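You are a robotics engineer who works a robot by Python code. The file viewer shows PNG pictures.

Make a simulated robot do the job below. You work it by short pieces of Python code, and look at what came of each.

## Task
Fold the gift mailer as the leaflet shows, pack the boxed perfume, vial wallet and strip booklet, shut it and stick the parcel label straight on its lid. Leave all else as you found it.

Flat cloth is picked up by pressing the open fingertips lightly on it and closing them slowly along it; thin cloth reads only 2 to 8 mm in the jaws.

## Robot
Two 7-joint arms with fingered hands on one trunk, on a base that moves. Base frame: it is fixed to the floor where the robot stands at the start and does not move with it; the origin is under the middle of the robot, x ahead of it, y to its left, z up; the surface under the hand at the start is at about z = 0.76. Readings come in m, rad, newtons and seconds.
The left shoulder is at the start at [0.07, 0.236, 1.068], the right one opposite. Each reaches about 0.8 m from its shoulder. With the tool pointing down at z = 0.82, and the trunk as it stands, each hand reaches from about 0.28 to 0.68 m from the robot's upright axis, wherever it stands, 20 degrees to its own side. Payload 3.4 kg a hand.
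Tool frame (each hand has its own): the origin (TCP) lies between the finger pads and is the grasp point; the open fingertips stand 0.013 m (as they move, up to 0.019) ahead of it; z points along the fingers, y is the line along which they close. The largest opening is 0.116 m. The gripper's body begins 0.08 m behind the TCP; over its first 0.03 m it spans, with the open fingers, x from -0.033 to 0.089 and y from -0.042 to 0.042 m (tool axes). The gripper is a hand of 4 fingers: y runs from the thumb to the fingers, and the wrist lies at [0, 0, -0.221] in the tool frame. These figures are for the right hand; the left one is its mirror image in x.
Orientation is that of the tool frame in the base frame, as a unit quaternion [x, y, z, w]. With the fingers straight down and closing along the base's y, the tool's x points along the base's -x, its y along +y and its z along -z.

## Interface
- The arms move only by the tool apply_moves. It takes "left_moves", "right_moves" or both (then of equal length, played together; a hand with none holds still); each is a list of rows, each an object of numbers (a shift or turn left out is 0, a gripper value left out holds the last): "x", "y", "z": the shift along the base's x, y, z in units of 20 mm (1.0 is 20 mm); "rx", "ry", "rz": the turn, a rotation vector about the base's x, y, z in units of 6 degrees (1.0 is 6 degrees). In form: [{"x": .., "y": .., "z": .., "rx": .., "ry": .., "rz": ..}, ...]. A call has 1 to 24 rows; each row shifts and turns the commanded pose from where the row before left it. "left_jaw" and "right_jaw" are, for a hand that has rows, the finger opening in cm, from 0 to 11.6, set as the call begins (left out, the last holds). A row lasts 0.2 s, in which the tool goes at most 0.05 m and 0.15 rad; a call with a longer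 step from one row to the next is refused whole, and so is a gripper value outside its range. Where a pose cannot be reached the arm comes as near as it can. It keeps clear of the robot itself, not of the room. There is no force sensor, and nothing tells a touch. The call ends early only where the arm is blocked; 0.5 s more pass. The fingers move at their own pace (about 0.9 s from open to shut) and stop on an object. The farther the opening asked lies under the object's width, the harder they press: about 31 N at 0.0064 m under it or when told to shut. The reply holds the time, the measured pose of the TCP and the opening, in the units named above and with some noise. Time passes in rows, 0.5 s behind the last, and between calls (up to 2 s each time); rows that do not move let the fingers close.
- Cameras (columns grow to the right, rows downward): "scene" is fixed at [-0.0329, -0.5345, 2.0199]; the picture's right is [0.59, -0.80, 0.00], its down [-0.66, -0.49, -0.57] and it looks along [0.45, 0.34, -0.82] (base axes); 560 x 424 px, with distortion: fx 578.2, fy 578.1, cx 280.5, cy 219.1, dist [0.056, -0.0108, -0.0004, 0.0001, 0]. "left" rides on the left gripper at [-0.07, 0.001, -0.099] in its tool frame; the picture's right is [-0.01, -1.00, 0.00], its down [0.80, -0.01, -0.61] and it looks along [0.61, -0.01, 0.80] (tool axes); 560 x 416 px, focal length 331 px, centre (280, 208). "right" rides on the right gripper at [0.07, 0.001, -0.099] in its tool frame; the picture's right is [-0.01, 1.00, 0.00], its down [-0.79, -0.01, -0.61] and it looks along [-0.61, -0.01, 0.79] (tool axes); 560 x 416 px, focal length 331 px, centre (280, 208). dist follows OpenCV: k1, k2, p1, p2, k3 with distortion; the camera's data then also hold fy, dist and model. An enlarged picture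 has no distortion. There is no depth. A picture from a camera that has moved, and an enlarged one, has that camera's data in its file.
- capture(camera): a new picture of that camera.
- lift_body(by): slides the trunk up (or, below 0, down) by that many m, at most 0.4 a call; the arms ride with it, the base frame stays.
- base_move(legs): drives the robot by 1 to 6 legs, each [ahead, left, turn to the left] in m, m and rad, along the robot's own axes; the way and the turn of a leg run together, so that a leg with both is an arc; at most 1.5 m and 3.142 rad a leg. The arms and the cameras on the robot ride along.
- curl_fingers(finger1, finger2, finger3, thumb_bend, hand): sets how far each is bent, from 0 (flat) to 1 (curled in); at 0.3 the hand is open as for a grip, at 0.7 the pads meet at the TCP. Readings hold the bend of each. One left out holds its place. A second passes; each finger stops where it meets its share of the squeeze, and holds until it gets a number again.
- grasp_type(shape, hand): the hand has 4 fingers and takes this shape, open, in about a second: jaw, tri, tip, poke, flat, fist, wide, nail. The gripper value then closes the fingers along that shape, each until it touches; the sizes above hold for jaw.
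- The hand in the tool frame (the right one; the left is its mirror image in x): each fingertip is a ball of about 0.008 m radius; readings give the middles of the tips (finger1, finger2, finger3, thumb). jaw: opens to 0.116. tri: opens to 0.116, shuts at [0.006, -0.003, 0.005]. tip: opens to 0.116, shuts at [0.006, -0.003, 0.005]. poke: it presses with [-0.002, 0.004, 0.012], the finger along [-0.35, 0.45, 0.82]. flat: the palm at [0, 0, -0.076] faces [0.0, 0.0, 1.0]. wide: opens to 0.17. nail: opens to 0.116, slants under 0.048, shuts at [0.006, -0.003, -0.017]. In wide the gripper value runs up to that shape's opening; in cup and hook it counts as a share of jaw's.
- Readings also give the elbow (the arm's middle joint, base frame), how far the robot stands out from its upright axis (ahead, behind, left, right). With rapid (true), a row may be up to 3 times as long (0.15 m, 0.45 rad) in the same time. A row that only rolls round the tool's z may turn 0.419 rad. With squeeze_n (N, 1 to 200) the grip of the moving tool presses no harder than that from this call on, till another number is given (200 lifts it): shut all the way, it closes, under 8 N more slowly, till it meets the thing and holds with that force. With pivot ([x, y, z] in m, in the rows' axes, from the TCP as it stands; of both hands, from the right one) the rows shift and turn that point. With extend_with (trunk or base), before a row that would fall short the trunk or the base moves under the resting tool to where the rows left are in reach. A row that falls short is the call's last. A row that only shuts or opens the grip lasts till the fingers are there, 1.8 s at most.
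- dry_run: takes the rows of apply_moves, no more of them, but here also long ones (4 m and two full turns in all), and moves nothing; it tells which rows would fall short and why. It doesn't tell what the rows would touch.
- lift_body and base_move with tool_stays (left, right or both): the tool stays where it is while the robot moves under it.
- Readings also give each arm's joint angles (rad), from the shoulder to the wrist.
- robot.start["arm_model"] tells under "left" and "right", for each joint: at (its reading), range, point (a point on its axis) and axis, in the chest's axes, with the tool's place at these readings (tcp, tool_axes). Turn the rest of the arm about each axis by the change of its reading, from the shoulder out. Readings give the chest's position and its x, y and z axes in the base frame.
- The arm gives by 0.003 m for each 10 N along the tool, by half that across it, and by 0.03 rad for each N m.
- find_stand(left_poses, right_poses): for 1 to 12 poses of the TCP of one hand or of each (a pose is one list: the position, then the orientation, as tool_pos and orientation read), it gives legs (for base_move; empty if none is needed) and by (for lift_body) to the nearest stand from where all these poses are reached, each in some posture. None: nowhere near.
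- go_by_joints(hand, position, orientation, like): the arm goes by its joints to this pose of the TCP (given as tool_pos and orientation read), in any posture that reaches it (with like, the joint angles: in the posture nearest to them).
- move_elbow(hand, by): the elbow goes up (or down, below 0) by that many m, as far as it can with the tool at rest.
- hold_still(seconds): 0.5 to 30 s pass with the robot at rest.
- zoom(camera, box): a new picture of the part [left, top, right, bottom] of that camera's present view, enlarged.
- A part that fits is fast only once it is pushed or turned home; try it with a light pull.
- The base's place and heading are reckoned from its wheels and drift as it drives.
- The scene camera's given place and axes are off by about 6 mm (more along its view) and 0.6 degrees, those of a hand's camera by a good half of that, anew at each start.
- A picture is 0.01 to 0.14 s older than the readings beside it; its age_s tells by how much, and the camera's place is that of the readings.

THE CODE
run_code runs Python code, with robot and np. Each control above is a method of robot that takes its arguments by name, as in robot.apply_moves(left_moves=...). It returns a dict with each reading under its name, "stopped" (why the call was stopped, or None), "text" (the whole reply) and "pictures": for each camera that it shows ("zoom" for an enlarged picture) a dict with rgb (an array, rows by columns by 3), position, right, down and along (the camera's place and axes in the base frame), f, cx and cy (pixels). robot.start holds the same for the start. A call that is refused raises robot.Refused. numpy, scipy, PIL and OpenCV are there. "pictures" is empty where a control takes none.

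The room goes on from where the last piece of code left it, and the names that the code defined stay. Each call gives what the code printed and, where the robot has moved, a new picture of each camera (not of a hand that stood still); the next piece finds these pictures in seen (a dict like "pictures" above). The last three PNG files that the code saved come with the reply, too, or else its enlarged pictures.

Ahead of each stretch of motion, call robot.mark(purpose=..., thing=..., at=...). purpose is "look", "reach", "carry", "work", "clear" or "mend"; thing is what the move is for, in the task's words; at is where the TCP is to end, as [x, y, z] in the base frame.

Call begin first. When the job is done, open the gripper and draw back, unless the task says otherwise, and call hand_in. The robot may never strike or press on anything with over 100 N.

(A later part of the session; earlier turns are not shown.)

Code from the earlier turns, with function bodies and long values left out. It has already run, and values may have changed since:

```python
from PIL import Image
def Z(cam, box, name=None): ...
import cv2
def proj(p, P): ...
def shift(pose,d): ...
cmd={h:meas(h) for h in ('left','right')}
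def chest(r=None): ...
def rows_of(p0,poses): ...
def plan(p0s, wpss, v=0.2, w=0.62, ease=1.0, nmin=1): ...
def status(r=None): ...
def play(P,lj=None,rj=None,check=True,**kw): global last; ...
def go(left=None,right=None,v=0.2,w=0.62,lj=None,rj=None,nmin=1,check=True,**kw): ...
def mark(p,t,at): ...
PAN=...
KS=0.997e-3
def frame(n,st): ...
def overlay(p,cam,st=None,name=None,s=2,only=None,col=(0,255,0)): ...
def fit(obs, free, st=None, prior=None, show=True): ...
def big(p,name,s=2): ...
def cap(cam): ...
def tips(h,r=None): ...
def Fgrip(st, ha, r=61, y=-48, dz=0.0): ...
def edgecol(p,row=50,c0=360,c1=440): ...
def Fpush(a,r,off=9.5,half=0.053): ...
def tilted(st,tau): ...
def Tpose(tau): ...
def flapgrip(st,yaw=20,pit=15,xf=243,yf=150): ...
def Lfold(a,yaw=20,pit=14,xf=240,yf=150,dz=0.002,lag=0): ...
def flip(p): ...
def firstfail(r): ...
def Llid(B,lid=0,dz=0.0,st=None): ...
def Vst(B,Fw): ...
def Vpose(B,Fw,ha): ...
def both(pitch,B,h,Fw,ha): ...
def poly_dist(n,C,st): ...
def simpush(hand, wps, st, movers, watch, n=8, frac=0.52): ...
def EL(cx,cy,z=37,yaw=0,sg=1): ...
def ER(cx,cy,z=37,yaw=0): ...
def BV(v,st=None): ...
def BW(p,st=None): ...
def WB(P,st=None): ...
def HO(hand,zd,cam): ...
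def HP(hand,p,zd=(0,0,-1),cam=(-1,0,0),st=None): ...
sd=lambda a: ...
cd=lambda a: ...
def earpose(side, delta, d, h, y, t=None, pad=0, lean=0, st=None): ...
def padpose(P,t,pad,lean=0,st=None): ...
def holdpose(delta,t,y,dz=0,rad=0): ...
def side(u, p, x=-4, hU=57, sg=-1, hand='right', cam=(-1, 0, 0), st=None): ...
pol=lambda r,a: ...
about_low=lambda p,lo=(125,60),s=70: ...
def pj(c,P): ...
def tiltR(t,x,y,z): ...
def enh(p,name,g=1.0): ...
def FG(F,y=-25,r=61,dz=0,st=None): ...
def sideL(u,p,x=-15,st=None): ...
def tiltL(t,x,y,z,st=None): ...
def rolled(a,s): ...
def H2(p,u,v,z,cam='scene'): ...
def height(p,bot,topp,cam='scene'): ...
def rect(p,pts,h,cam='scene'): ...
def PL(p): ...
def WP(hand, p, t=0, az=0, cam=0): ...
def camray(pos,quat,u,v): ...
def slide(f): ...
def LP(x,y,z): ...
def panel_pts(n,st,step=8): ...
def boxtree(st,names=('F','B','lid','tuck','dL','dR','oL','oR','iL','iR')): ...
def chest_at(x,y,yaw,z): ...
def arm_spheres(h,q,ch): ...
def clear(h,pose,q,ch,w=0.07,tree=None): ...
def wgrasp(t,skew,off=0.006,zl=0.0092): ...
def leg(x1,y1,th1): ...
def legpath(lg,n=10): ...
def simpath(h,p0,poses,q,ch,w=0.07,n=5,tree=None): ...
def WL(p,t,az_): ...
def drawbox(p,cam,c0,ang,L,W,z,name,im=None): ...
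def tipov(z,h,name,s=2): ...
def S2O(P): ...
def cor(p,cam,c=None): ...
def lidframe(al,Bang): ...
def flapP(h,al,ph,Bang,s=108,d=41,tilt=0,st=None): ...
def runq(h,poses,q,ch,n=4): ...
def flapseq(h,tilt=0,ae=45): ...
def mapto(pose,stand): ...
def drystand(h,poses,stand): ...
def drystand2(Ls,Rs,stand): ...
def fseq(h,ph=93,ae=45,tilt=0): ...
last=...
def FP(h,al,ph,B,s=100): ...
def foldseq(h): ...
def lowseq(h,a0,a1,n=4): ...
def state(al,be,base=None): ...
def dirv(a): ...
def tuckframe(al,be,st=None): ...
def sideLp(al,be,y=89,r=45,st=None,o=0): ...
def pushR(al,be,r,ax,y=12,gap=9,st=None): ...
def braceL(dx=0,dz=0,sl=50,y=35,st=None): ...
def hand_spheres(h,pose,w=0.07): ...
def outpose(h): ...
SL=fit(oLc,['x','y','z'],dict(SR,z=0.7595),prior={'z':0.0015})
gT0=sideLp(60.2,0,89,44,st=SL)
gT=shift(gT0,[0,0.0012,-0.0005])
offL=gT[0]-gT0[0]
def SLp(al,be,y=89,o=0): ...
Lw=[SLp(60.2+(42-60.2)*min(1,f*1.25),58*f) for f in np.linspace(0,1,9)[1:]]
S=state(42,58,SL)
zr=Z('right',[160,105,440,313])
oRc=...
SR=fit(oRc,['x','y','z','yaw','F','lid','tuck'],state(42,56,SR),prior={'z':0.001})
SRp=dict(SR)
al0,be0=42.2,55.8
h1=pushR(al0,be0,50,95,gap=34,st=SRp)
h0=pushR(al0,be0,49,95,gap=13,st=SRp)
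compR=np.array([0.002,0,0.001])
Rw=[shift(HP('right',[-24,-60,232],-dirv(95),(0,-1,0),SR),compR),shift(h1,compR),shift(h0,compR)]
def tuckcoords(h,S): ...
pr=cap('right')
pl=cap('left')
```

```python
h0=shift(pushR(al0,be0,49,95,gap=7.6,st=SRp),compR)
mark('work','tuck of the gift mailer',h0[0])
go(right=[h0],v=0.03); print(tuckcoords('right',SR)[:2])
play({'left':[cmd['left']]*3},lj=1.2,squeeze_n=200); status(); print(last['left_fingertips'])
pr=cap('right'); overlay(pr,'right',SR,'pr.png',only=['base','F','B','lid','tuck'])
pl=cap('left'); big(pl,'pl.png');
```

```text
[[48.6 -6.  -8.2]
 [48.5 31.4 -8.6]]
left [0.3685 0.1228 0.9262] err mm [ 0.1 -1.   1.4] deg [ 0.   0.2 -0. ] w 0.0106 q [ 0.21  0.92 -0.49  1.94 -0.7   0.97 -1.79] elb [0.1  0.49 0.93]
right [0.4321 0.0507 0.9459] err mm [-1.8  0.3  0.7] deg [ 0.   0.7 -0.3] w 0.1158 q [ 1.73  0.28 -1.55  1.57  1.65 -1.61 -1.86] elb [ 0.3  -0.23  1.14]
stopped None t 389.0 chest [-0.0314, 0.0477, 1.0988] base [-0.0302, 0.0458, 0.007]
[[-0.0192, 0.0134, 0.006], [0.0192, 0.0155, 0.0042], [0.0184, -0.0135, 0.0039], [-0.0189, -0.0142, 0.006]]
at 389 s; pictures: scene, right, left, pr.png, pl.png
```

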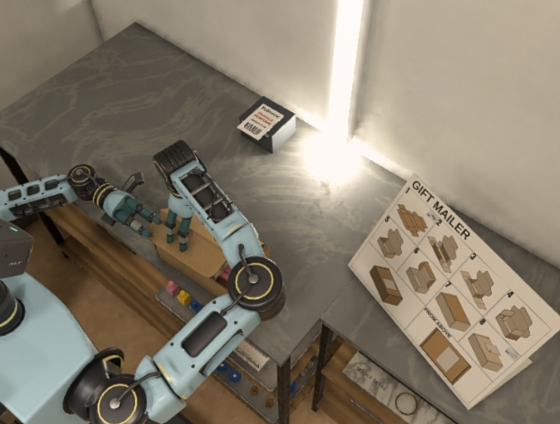

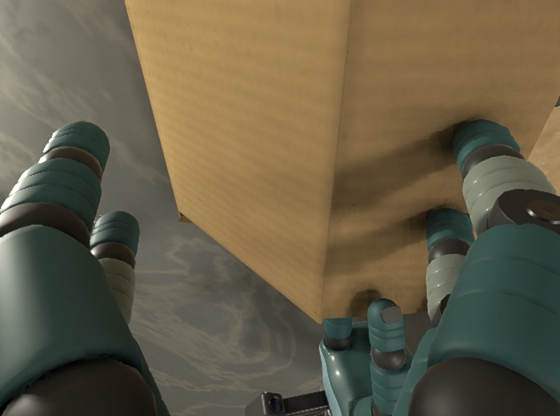

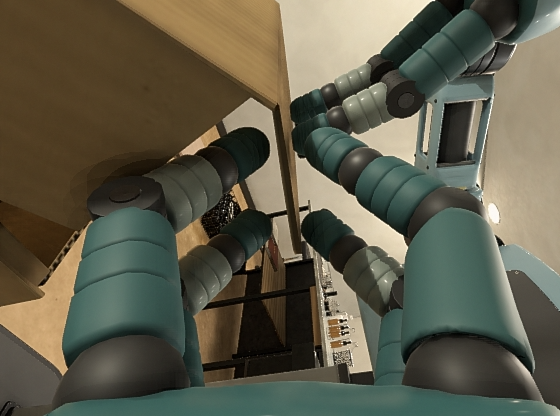

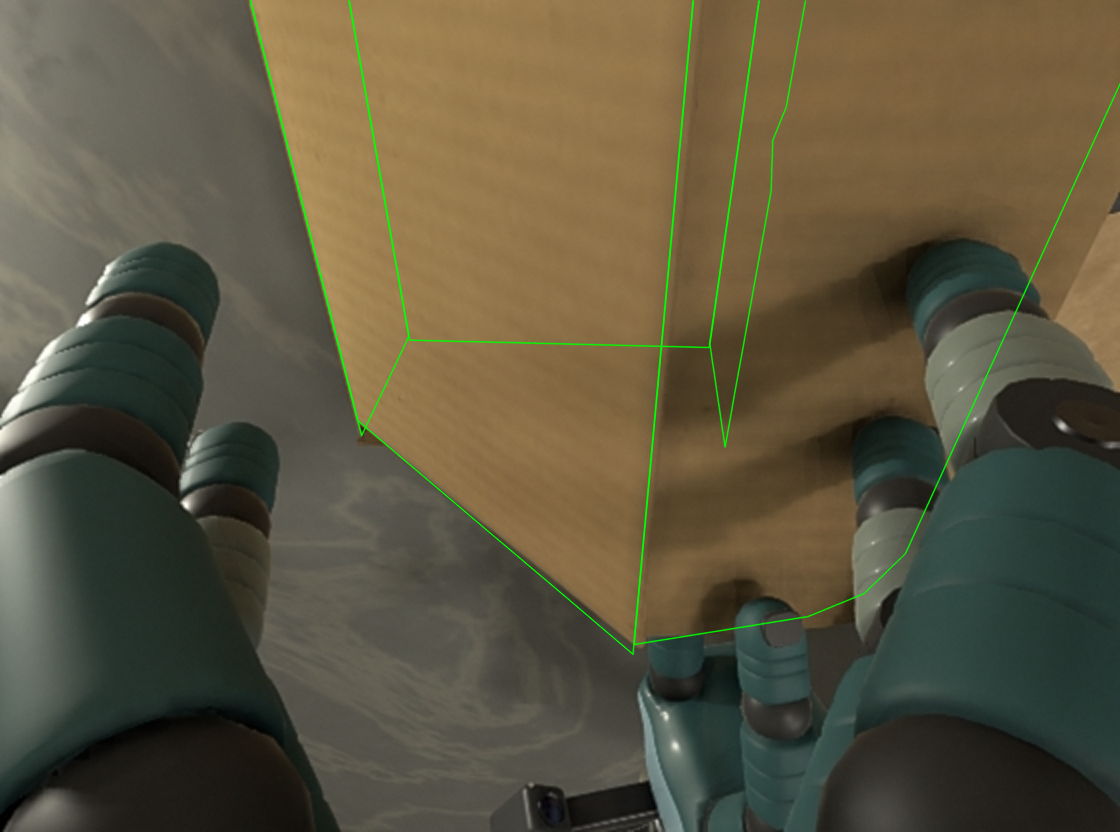

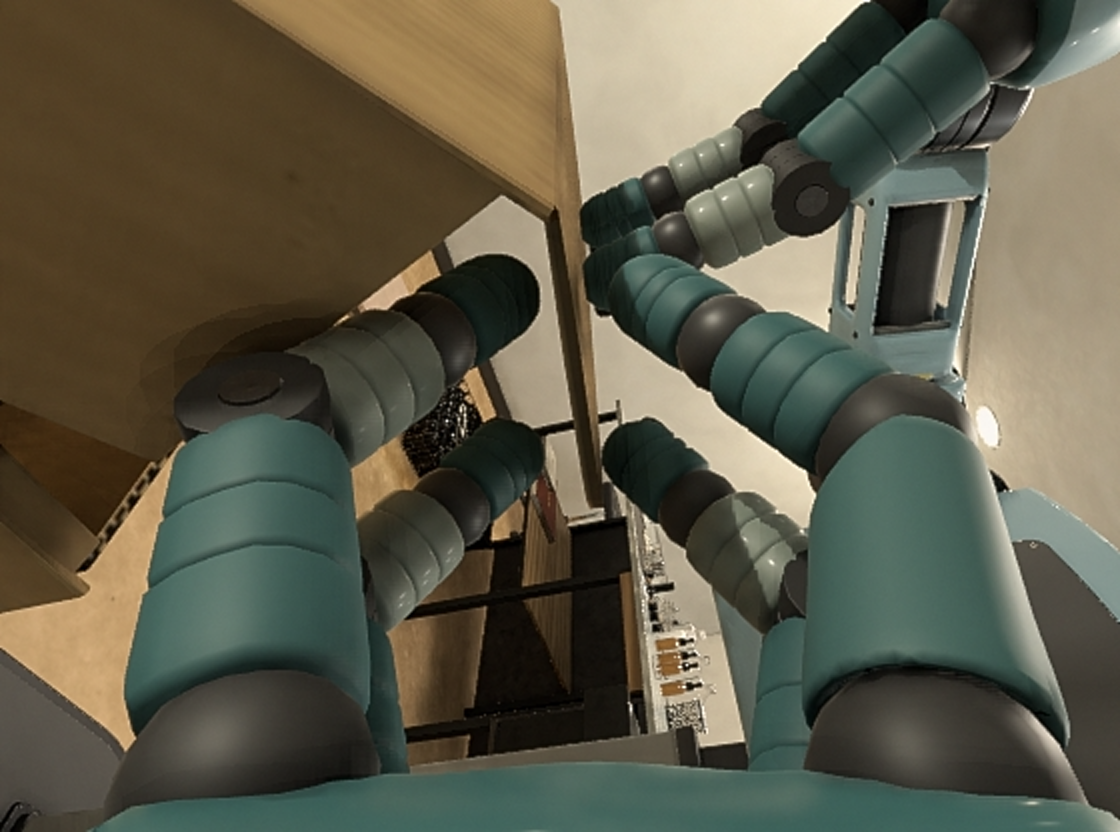

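```python
oRc=[(pr,'right',2,[(690,100,'lid',301,-105.4,301,105.4),(650,560,'lid',301,-105.4,301,105.4),(643,645,'lid',301,105.4),(1110,220,'tuck',373.4,-79,373.4,79),(1063,310,'tuck',373.4,-79,373.4,79),(700,634,'tuck',301,100.8,351,100.8),(830,627,'tuck',301,100.8,351,100.8),(262,50,'lid',154.1,-105.4,154.1,105.4),(352,400,'lid',154.1,-105.4,154.1,105.4),(450,492,'lid',154.1,105.4,301,105.4)])]
SR1=fit(oRc,['x','lid','tuck'],SR,prior={'x':0.001}); print('alpha',180-SR1['B']-SR1['lid'],tuckcoords('right',SR1)[:2])
SL.update(x=0.4485,y=0.037,yaw=1.2,B=90.3); SLs=dict(SL,lid=SR1['lid'],tuck=SR1['tuck'],dL=89,dR=89)
BOX=boxtree(SLs,('F','B','lid','tuck','dL','dR','oL','oR','iL','iR'))
Lw=[shift(cmd['left'],BV([-0.0005,0.036,0.002])),HP('left',[0,160,160],(0,-0.93,-0.36),(1,0,0.15),SL),braceL(20,55,42,105,SL),braceL(16,8,50,42,SL),braceL(3,0,50,35,SL)]
simpath('left',cmd['left'],Lw,np.array(last['left_joint angles']),chest(),0.01,6)
P=plan(cmd,{'left':Lw},v=[0.08,0.18,0.2,0.16,0.05],w=0.66); print(len(P['left']))
print(robot.dry_run(left_moves=rows_of(cmd['left'],P['left'][:24]))['text'][:400])
```

```text
{'x': (0.4513, 0.0006), 'lid': (49.0, 0.4), 'tuck': (46.9, 1.3)}
res mm [1.2 0.1 0.4 0.2 0.  0.2 0.2 0.1 0.  0.5]
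alpha 40.714129327926806 [[47.4 -6.3 -6.9]
 [48.6 31.4 -7. ]]
[0.368 0.16  0.927] err 0.000 [ 0.16  0.98 -0.41  1.89 -0.62  1.06 -1.85] {'leaf': 0.461, 'box': -0.003, 'wall': 0.525, 'table': 0.108} [0.09 0.5  0.94]
[0.445 0.197 0.92 ] err 0.000 [ 0.63  0.96 -0.62  1.65 -0.92  1.23 -1.43] {'leaf': 0.484, 'box': 0.014, 'wall': 0.446, 'table': 0.111} [0.15 0.5  0.98]
[0.571 0.147 0.879] err 0.000 [ 1.23  0.36 -0.97  0.72 -1.3   1.51 -1.36] {'leaf': 0.389, 'box': 0.026, 'wall': 0.31, 'table': 0.098} [0.29 0.36 1.03]
[0.568 0.083 0.833] err 0.000 [ 1.23  0.2  -1.07  0.67 -1.42  1.4  -1.27] {'leaf': 0.316, 'box': 0.019, 'wall': 0.31, 'table': 0.052} [0.3  0.31 1.02]
[0.555 0.076 0.825] err 0.000 [ 1.18  0.25 -1.08  0.8  -1.43  1.37 -1.21] {'leaf': 0.31, 'box': 0.006, 'wall': 0.315, 'table': 0.044} [0.29 0.33 1.01]
14
every row is in reach
left fingertips at the last pose, as now bent (base frame): [[0.573, 0.081, 0.811], [0.535, 0.084, 0.815], [0.535, 0.062, 0.833], [0.573, 0.06, 0.829]]
at 389 s; pictures: scene
```

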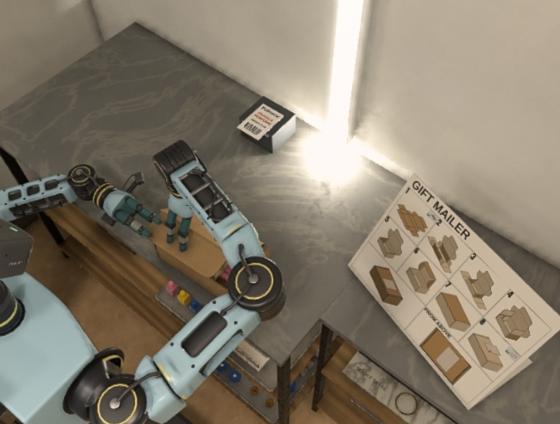

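```python
Lw[0]=shift(cmd['left'],BV([-0.0005,0.036,0.0012]))
P=plan(cmd,{'left':Lw},v=[0.07,0.18,0.2,0.16,0.05],w=0.66)
mark('reach','back wall of the gift mailer',Lw[-1][0])
ok=play({'left':P['left'][:4]},lj=1.7)
if ok: play({'left':P['left'][4:]},lj=0)
status(); print(np.round([WB(t,SL) for t in tips('left')],1))
pl=cap('left'); overlay(pl,'left',SLs,'pl.png',only=['base','B','lid','oL'])
pr=cap('right'); overlay(pr,'right',SR1,'pr.png',only=['base','F','B','lid','tuck'])
```

```text
left [0.554  0.0752 0.8253] err mm [-1.1 -1.   0.6] deg [-0.2  0.1 -0.4] w 0.0 q [ 1.18  0.27 -1.08  0.85 -1.42  1.36 -1.19] elb [0.29 0.33 1.01]
right [0.4329 0.0512 0.945 ] err mm [-1.   0.8 -0.2] deg [ 0.1  0.5 -0.4] w 0.1158 q [ 1.74  0.28 -1.55  1.57  1.65 -1.61 -1.86] elb [ 0.3  -0.23  1.14]
stopped None t 393.0 chest [-0.0296, 0.0482, 1.098] base [-0.0302, 0.0458, 0.007]
[[124.7  37.1  56.5]
 [ 86.5  38.1  59.8]
 [ 87.1  31.   66. ]
 [125.   30.5  62. ]]
at 393 s; pictures: scene, left, pl.png, pr.png
```

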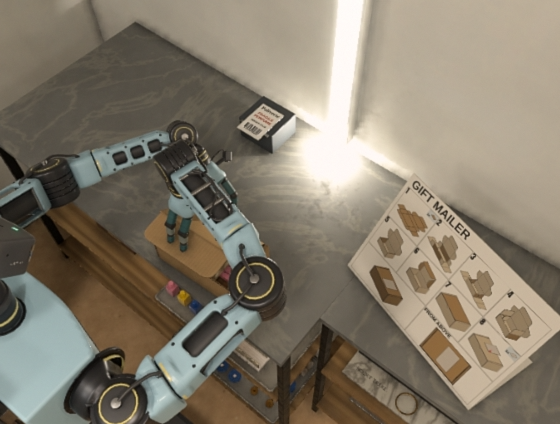

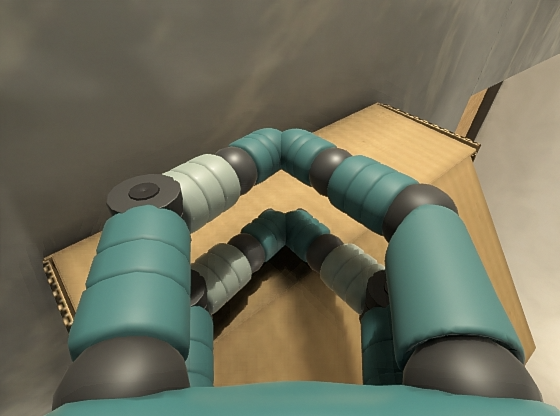

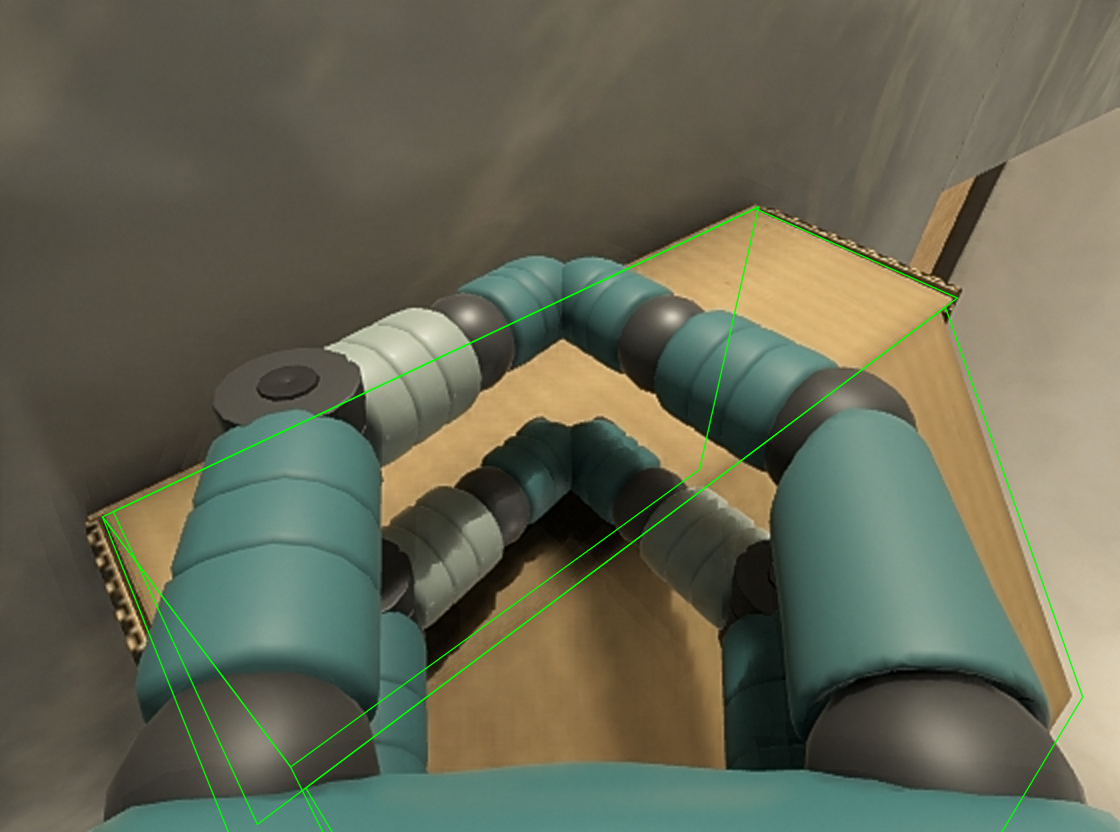

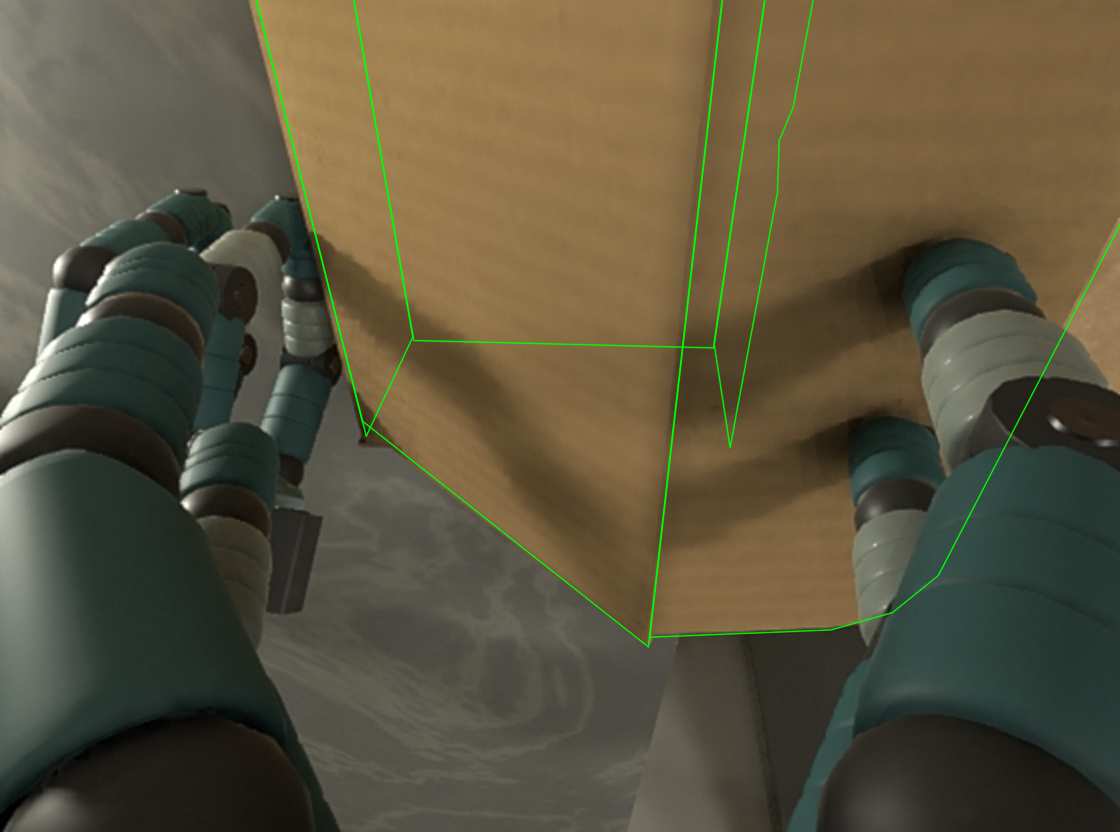

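```python
import inspect
print(status())
print(SR, SL, SRp, compR)
```

```text
left [0.554  0.0752 0.8253] err mm [-1.1 -1.   0.6] deg [-0.2  0.1 -0.4] w 0.0 q [ 1.18  0.27 -1.08  0.85 -1.42  1.36 -1.19] elb [0.29 0.33 1.01]
right [0.4329 0.0512 0.945 ] err mm [-1.   0.8 -0.2] deg [ 0.1  0.5 -0.4] w 0.1158 q [ 1.74  0.28 -1.55  1.57  1.65 -1.61 -1.86] elb [ 0.3  -0.23  1.14]
stopped None t 393.0 chest [-0.0296, 0.0482, 1.098] base [-0.0302, 0.0458, 0.007]
None
{'x': 0.4511686561995351, 'y': 0.038865264217840825, 'z': 0.7600598915448216, 'yaw': 1.3347920124613248, 'roll': 0, 'pitch': 0, 'F': 91.7350159942764, 'B': 90.3, 'oL': 89, 'oR': 89, 'eFL': 91, 'lid': 47.48782448612482, 'dL': 89, 'dR': 89, 'eFR': 91, 'tuck': 55.82691651308339, 'eBL': 91, 'eBR': 91, 'sR': 76, 'iR': 104, 'sL': 76, 'iL': 104} {'x': 0.4485, 'y': 0.037, 'z': 0.7603203027313726, 'yaw': 1.2, 'roll': 0, 'pitch': 0, 'F': 91.0946583606592, 'B': 90.3, 'oL': 89, 'oR': 89, 'eFL': 91, 'lid': 29.53383298314814, 'dL': 87.5, 'dR': 87.86652619255966, 'eFR': 91, 'tuck': 0, 'eBL': 91, 'eBR': 91, 'sR': 76, 'iR': 104, 'sL': 76, 'iL': 104} {'x': 0.4501686561995351, 'y': 0.038865264217840825, 'z': 0.7600598915448216, 'yaw': 1.3347920124613248, 'roll': 0, 'pitch': 0, 'F': 91.7350159942764, 'B': 90.3, 'oL': 89, 'oR': 89, 'eFL': 91, 'lid': 47.48782448612482, 'dL': 89, 'dR': 89, 'eFR': 91, 'tuck': 55.82691651308339, 'eBL': 91, 'eBR': 91, 'sR': 76, 'iR': 104, 'sL': 76, 'iL': 104} [0.002 0.    0.001]
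at 393 s; pictures: none, as the robot has not moved
```

```python
stn=state(40.7,47,SR)
pR=cap('right'); pL=cap('left'); pS=cap('scene')
overlay(pR,'right',stn,'oR.png',only=['lid','tuck','F','oL','oR'])
overlay(pL,'left',state(40.7,47,SL),'oL.png',only=['lid','tuck','F','oL','oR','B'])
q=cor(pS,'scene'); c=proj(q,np.array([BW((0,0,100),SR)]))[0]; print(c)
z=robot.zoom(camera='scene',box=[int(c[0]-90),int(c[1]-70),int(c[0]+90),int(c[1]+70)])['pictures']['zoom']
Image.fromarray(z['rgb']).save('zs.png')
print(tuckcoords('right',stn))
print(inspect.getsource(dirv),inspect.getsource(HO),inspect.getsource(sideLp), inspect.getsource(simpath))
```

```text
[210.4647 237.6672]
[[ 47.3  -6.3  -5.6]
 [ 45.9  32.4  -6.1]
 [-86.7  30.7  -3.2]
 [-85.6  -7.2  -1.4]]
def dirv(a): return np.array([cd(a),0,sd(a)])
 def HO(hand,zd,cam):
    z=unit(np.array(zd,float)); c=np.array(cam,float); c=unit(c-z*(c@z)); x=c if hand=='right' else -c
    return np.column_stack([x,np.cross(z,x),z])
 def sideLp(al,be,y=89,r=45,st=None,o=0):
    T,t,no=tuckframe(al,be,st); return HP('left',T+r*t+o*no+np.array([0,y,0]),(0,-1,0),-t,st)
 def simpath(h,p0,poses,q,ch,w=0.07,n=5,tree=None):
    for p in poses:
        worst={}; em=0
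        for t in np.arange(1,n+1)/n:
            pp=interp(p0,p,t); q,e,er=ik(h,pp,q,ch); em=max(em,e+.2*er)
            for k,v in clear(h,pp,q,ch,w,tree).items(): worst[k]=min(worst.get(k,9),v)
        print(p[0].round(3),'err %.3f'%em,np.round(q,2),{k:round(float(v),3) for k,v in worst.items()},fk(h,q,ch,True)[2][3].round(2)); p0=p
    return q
at 393 s; pictures: oR.png, oL.png, zs.png
```

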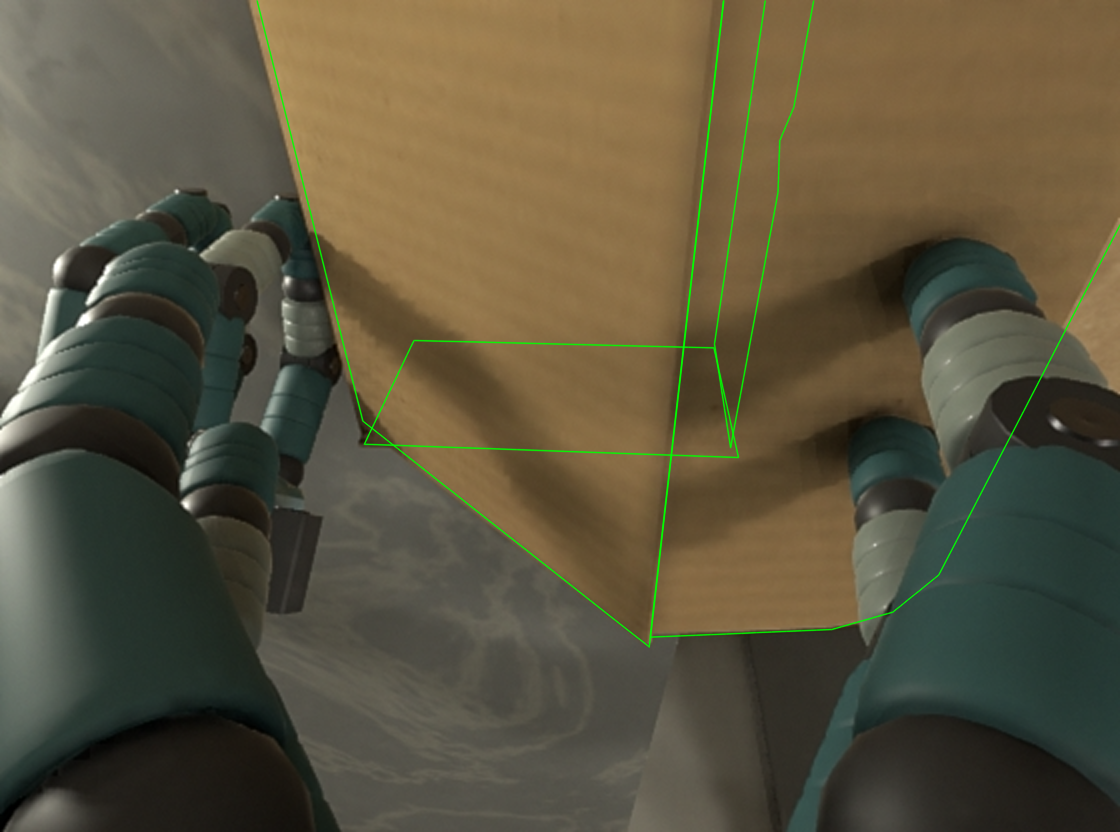

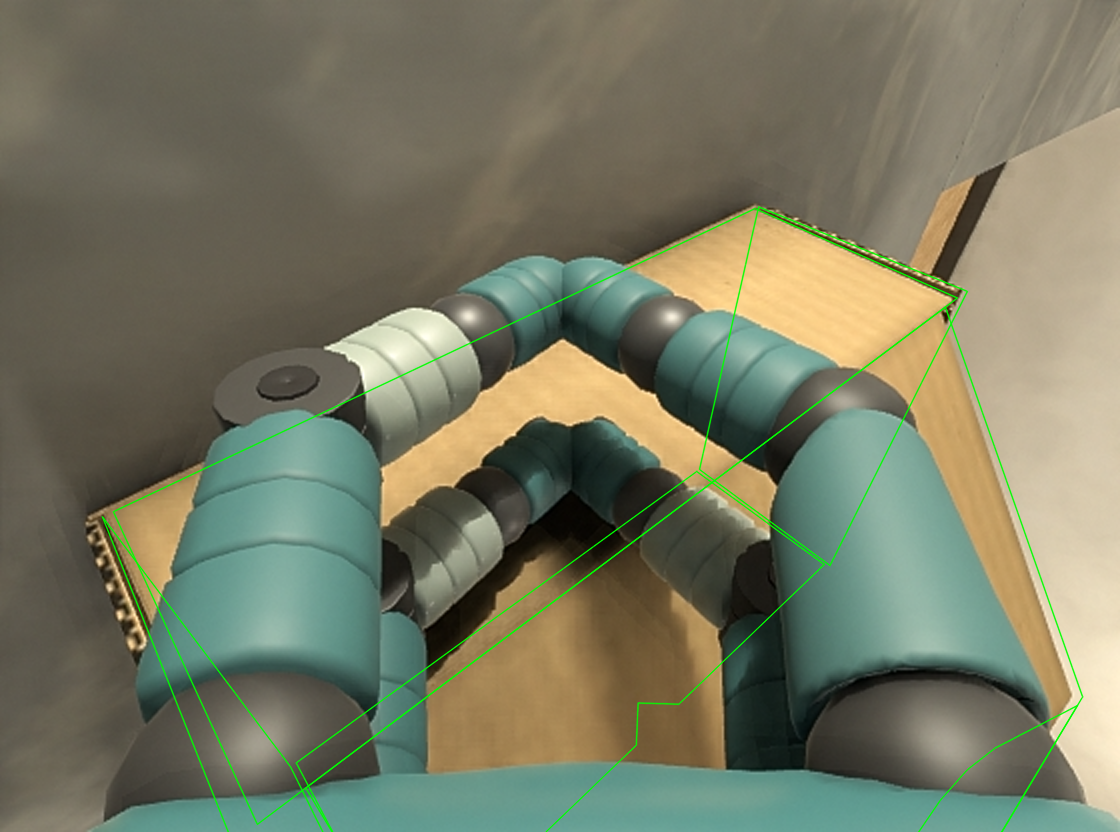

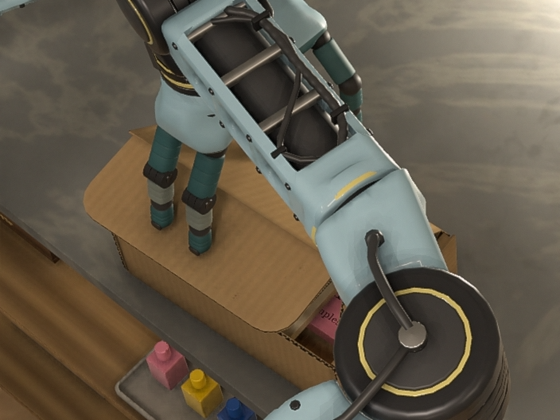

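```python
def PR(al,be,r,ax,gap=7): return shift(pushR(al,be,r,ax,gap=gap,st=SRp),compR)
print(cmd['right'][0], PR(40.7,47,47,95,6)[0], PR(40.7,47,47,95,7)[0], PR(41.2,48,47,95,7)[0])
arc=[(41.5,55,47,97),(42,65,46,99.5),(42,75,45.2,102),(42,85,44.4,104),(42,95,43.6,106),(42,104,43,108),(42,112,42.5,110)]
for a in arc:
    T,t,no=tuckframe(a[0],a[1],SR); print(a,np.round(T+a[2]*t,1),'edge',np.round(T+72.4*t,1),PR(*a)[0])
q0=np.array(last['right_joint angles'])
BOX=boxtree(state(42,80,SR)) if False else BOX
simpath('right',cmd['right'],[PR(*a) for a in arc],q0,chest(),0.116)
```

```text
[0.4339 0.0504 0.9452] [0.4334 0.0504 0.9472] [0.4332 0.0504 0.9482] [0.4341 0.0504 0.9488]
(41.5, 55, 47, 97) [-80.8   0.  165.2] edge [-105.5    0.   159.3] [0.4343 0.0505 0.9461]
(42, 65, 46, 99.5) [-76.6   0.  159.2] edge [-100.9    0.   148.8] [0.4368 0.0505 0.9425]
(42, 75, 45.2, 102) [-72.2   0.  152.5] edge [-95.    0.  137.7] [0.4394 0.0506 0.9381]
(42, 85, 44.4, 104) [-66.8   0.  146.8] edge [-87.2   0.  127.7] [0.4432 0.0507 0.9338]
(42, 95, 43.6, 106) [-60.5   0.  142.3] edge [-77.9   0.  119.3] [0.4478 0.0508 0.9306]
(42, 104, 43, 108) [-54.5   0.  139.2] edge [-68.3   0.  113.2] [0.4525 0.0509 0.9287]
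(42, 112, 42.5, 110) [-48.8   0.  137.2] edge [-59.    0.  109.1] [0.4568 0.051  0.9279]
[0.434 0.05  0.946] err 0.000 [ 1.74  0.29 -1.56  1.6   1.62 -1.59 -1.85] {'leaf': 0.347, 'box': -0.004, 'wall': 0.471, 'table': 0.166} [ 0.31 -0.24  1.14]
[0.437 0.051 0.942] err 0.000 [ 1.74  0.3  -1.57  1.63  1.58 -1.57 -1.82] {'leaf': 0.347, 'box': -0.007, 'wall': 0.469, 'table': 0.159} [ 0.3  -0.24  1.14]
[0.439 0.051 0.938] err 0.000 [ 1.74  0.3  -1.59  1.67  1.53 -1.54 -1.8 ] {'leaf': 0.345, 'box': -0.004, 'wall': 0.467, 'table': 0.152} [ 0.3  -0.24  1.14]
[0.443 0.051 0.934] err 0.000 [ 1.74  0.31 -1.6   1.69  1.5  -1.52 -1.78] {'leaf': 0.343, 'box': -0.007, 'wall': 0.463, 'table': 0.146} [ 0.3  -0.24  1.14]
[0.448 0.051 0.931] err 0.000 [ 1.74  0.31 -1.61  1.7   1.46 -1.5  -1.77] {'leaf': 0.341, 'box': -0.004, 'wall': 0.459, 'table': 0.14} [ 0.3  -0.24  1.14]
[0.452 0.051 0.929] err 0.000 [ 1.74  0.32 -1.63  1.72  1.42 -1.49 -1.75] {'leaf': 0.339, 'box': -0.006, 'wall': 0.455, 'table': 0.136} [ 0.3  -0.24  1.14]
[0.457 0.051 0.928] err 0.000 [ 1.75  0.32 -1.64  1.73  1.39 -1.47 -1.73] {'leaf': 0.338, 'box': -0.006, 'wall': 0.451, 'table': 0.133} [ 0.3  -0.25  1.14]
at 393 s; pictures: none, as the robot has not moved
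```

```python
arc=[(42,55,47,97),(42.5,65,46,99.5),(42.5,75,45.2,102),(42.5,85,44.4,104)]
mark('work','tuck flap of the gift mailer',PR(*arc[-1])[0])
go(right=[PR(*a) for a in arc],v=0.022,w=0.2)
status()
stn=state(42,85,SR)
pR=cap('right'); pL=cap('left')
overlay(pR,'right',stn,'oR.png',only=['lid','tuck','F'])
overlay(pL,'left',state(42,85,SL),'oL.png',only=['lid','tuck','B'])
z=robot.zoom(camera='scene',box=[120,168,300,308])['pictures']['zoom']; pZ=z
overlay(z,'scene',stn,'zs.png',only=['lid','tuck','F'])
print(tuckcoords('right',stn))
```

```text
left [0.5539 0.0752 0.8254] err mm [-1.2 -1.   0.7] deg [-0.3  0.  -0.2] w 0.0 q [ 1.18  0.27 -1.08  0.85 -1.42  1.36 -1.19] elb [0.29 0.33 1.01]
right [0.4409 0.0505 0.9355] err mm [-2.9 -0.2  0.4] deg [0.2 0.8 0.1] w 0.1152 q [ 1.74  0.31 -1.59  1.69  1.51 -1.53 -1.78] elb [ 0.3  -0.24  1.14]
stopped None t 394.7 chest [-0.0299, 0.0481, 1.098] base [-0.0302, 0.0458, 0.007]
[[ 42.9  -6.9 -12.2]
 [ 41.1  30.8 -11.4]
 [-73.5  30.4  53.7]
 [-71.8  -7.5  55. ]]
at 395 s; pictures: scene, right, oR.png, oL.png, zs.png
```

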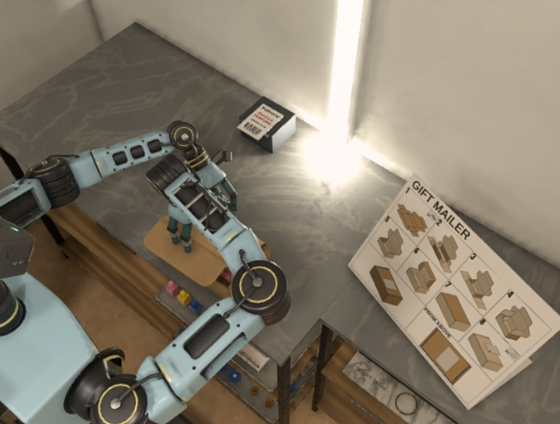

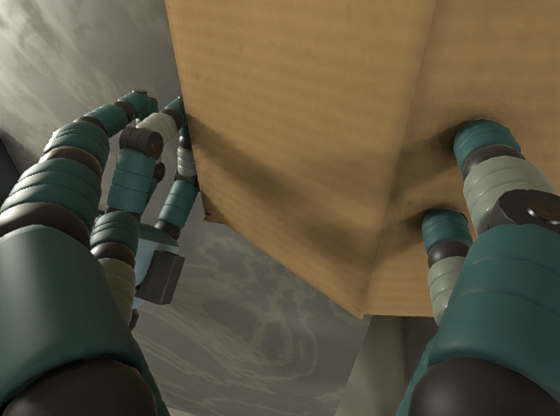

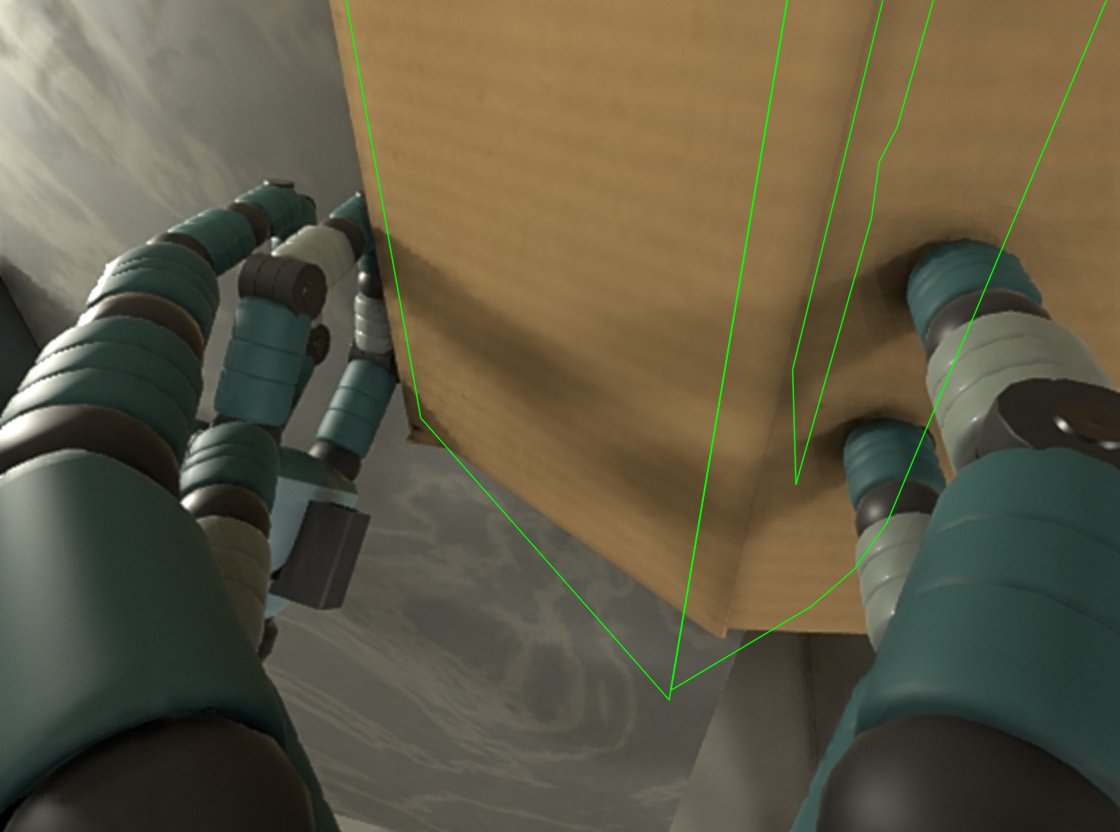

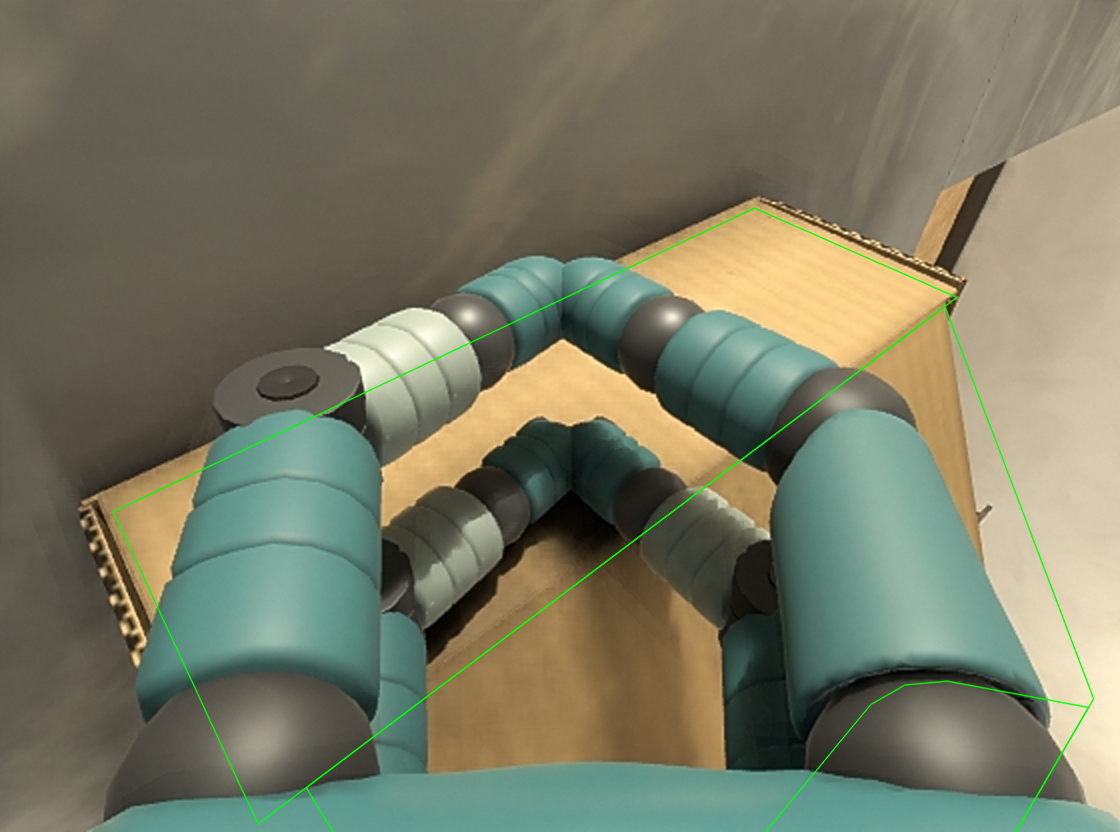

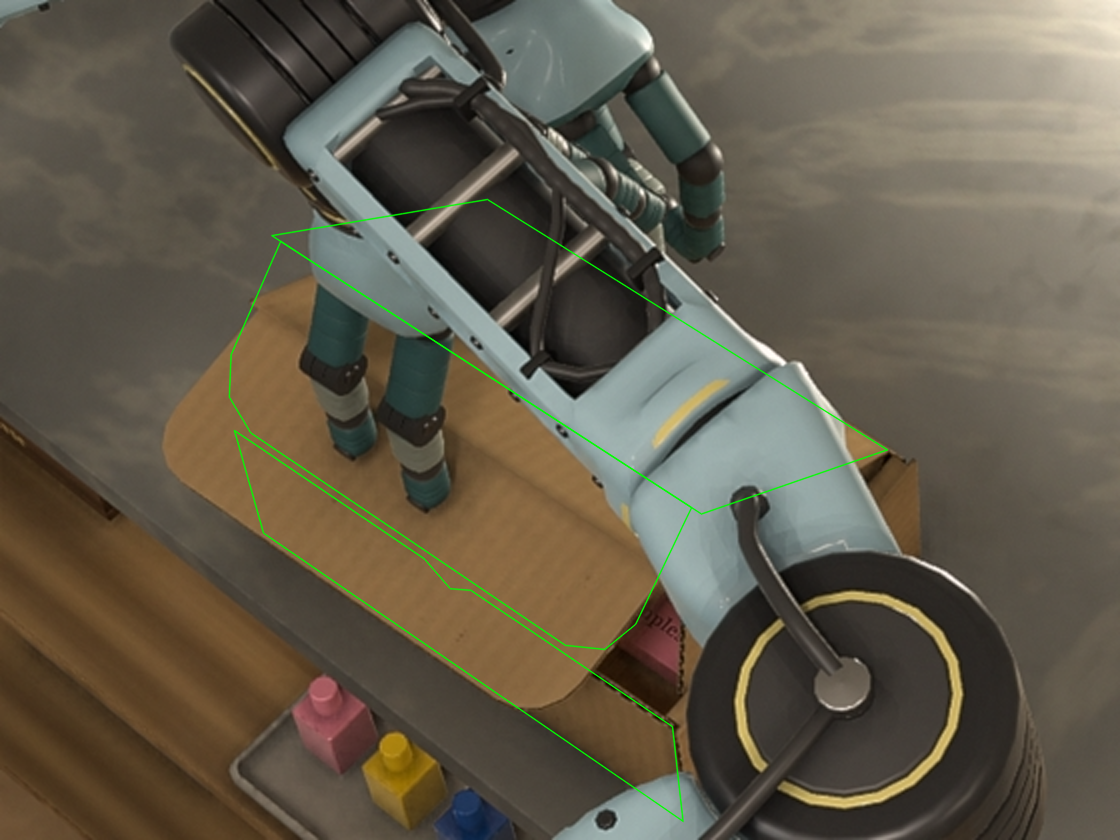

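```python
obsR=[(724,636,'lid',301,105.4),(412,425,'lid',154.1,105.4),(335,20,'lid',154.1,-105.4,154.1,105.4),(857,20,'lid',301,-105.4,301,105.4),(800,300,'lid',301,-105.4,301,105.4),(850,632,'tuck',301,100.8,351,100.8)]
s1=fit([(pR,'right',2,obsR)],['x','y','lid','tuck'],state(30,45,SR),prior={'x':.003,'y':.003})
print('alpha',180-s1['B']-s1['lid'])
obsS=[(200,490,'tuck',373.4,-79,373.4,79),(460,677,'tuck',373.4,-79,373.4,79),(215,352,'tuck',301,100.8,351,100.8),(620,620,'tuck',301,-100.8,351,-100.8),(550,500,'lid',301,-105.4,301,105.4),(252,302,'lid',301,105.4)]
SS=dict(SR); SS.update(x=.446)
s2=fit([(pZ,'scene',2,obsS)],['x','y','lid','tuck'],state(30,45,SS),prior={'x':.002,'y':.003})
print('alpha',180-s2['B']-s2['lid'])
overlay(pR,'right',s1,'oR.png',only=['lid','tuck','F'])
overlay(pZ,'scene',s2,'zs.png',only=['lid','tuck','F','oR'])
print(tuckcoords('right',s1))
```

```text
{'x': (0.4556, 0.0008), 'y': (0.0423, 0.0017), 'lid': (59.4, 0.8), 'tuck': (40.4, 3.6)}
res mm [0.6 0.8 0.1 1.4 0.3 0. ]
alpha 30.29696137195821
{'x': (0.4468, 0.002), 'y': (0.0377, 0.0016), 'lid': (57.6, 1.0), 'tuck': (36.9, 4.9)}
res mm [0.8 1.7 0.2 1.6 0.  1.7]
alpha 32.070603507638666
[[  25.5  -10.2   -8.5]
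 [  23.5   27.4   -8.7]
 [-108.1   27.   -16.3]
 [-107.4  -10.9  -14.3]]
at 395 s; pictures: oR.png, zs.png
```

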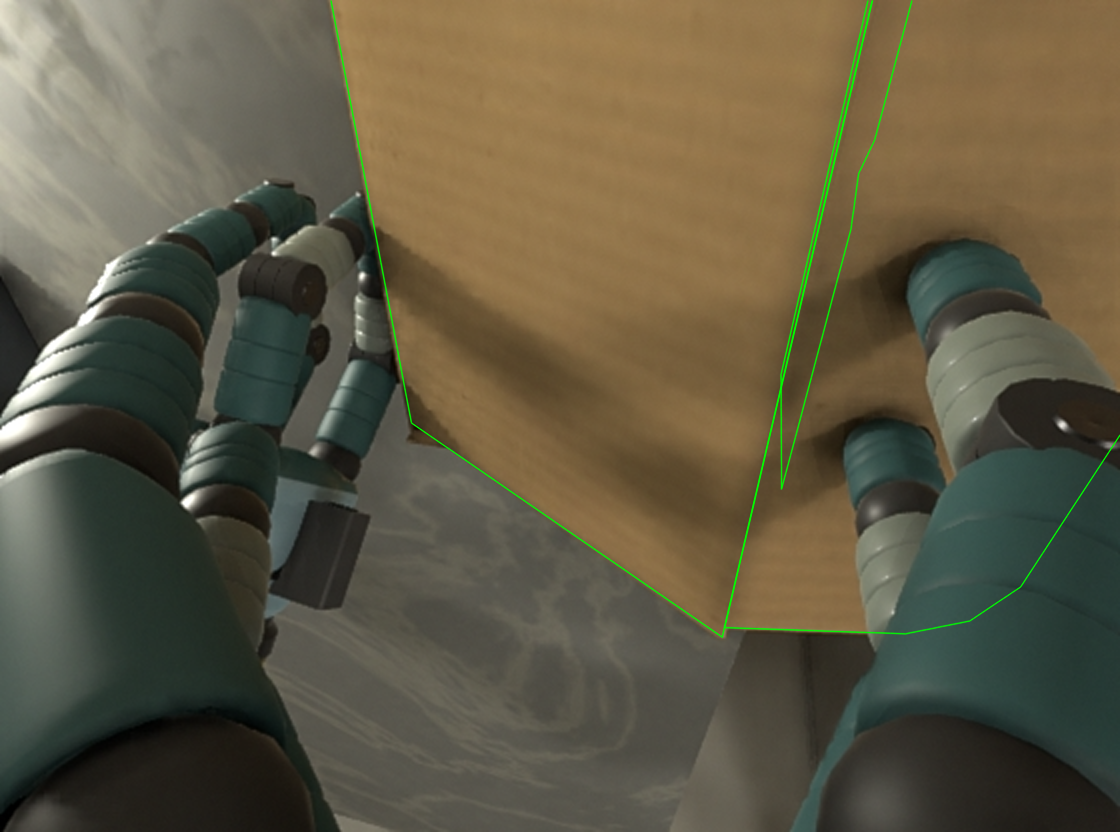

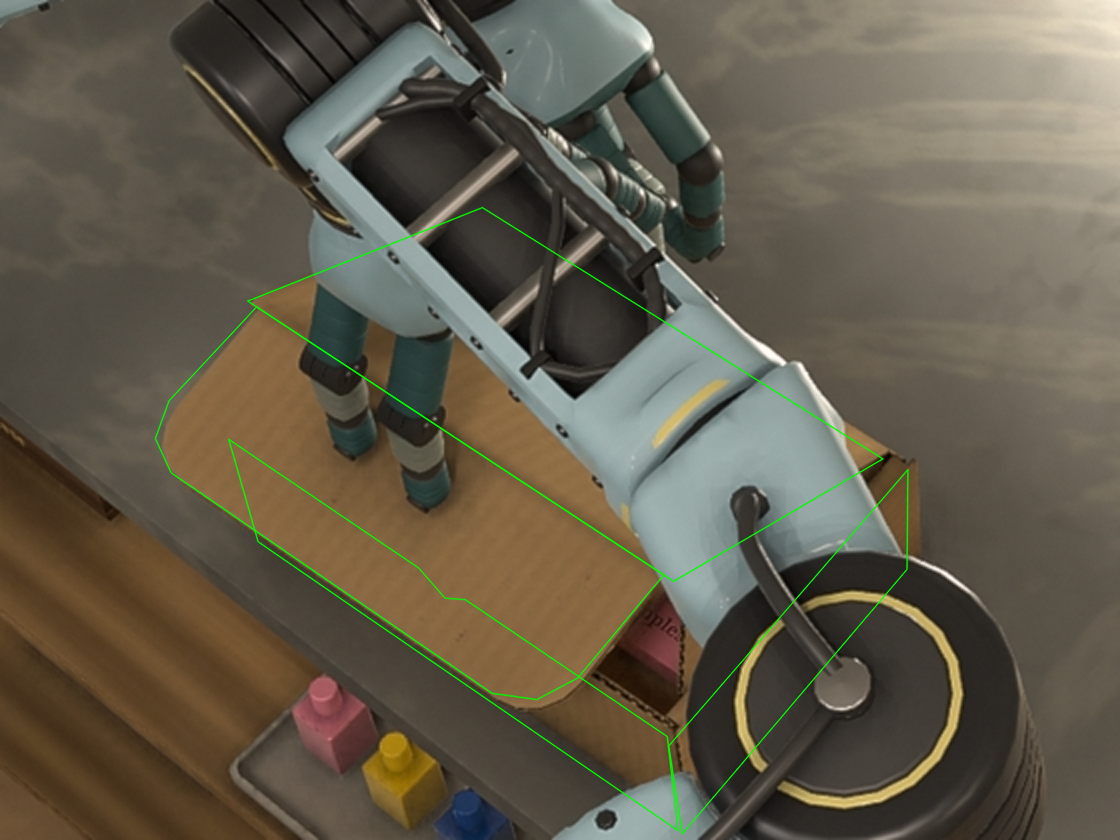

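```python
Image.fromarray(cv2.resize(pL['rgb'],None,fx=2,fy=2,interpolation=cv2.INTER_CUBIC)).save('l.png')
z=robot.zoom(camera='scene',box=[160,215,210,260])['pictures']['zoom']; Image.fromarray(z['rgb']).save('zt.png')
z=robot.zoom(camera='right',box=[400,90,540,260])['pictures']['zoom']; Image.fromarray(z['rgb']).save('zr.png')
print(PAN['dL'],PAN['tuck'],PAN['B'],PAN['F'])
print({k:v for k,v in last.items() if 'right' in k and k!='text'})
```

```text
('lid', (0, 105.4), (1, 0, 0), [(156.8, 105.4), (161, 122), (171.6, 139), (195, 159.5), (218.5, 174.9), (269, 174.9), (293.5, 105.4)]) ('lid', (301, 0), (0, -1, 0), [(301, 100.8), (351, 100.8), (366, 94), (373.4, 79), (373.4, -79), (366, -94), (351, -100.8), (301, -100.8)]) ('base', (75, 0), (0, -1, 0), [(75, 113.3), (154.1, 113.3), (154.1, -113.3), (75, -113.3)]) ('base', (-75, 0), (0, 1, 0), [(-75, 113.3), (-153.4, 113.3), (-153.4, 12), (-142.5, 0), (-153.4, -12), (-153.4, -113.3), (-75, -113.3)])
{'right_tool_pos': [0.4409, 0.0505, 0.9355], 'right_orientation': [0.711, -0.694, 0.079, -0.084], 'right_width': 0.1152, 'right_shape': 'jaw', 'right_bend': [0.29, 0.31, 0.3, 0.29], 'right_fingertips': [[0.0187, 0.0667, 0.0036], [-0.0188, 0.0647, 0.0036], [-0.0184, -0.0667, 0.0032], [0.0194, -0.0659, 0.005]], 'right_joint angles': [1.74, 0.314, -1.588, 1.693, 1.506, -1.532, -1.777], 'right_elbow': [0.3026, -0.2433, 1.143], "right joints allow a turn about the tool's z of": [4.712, -1.222]}
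at 395 s; pictures: l.png, zt.png, zr.png
```

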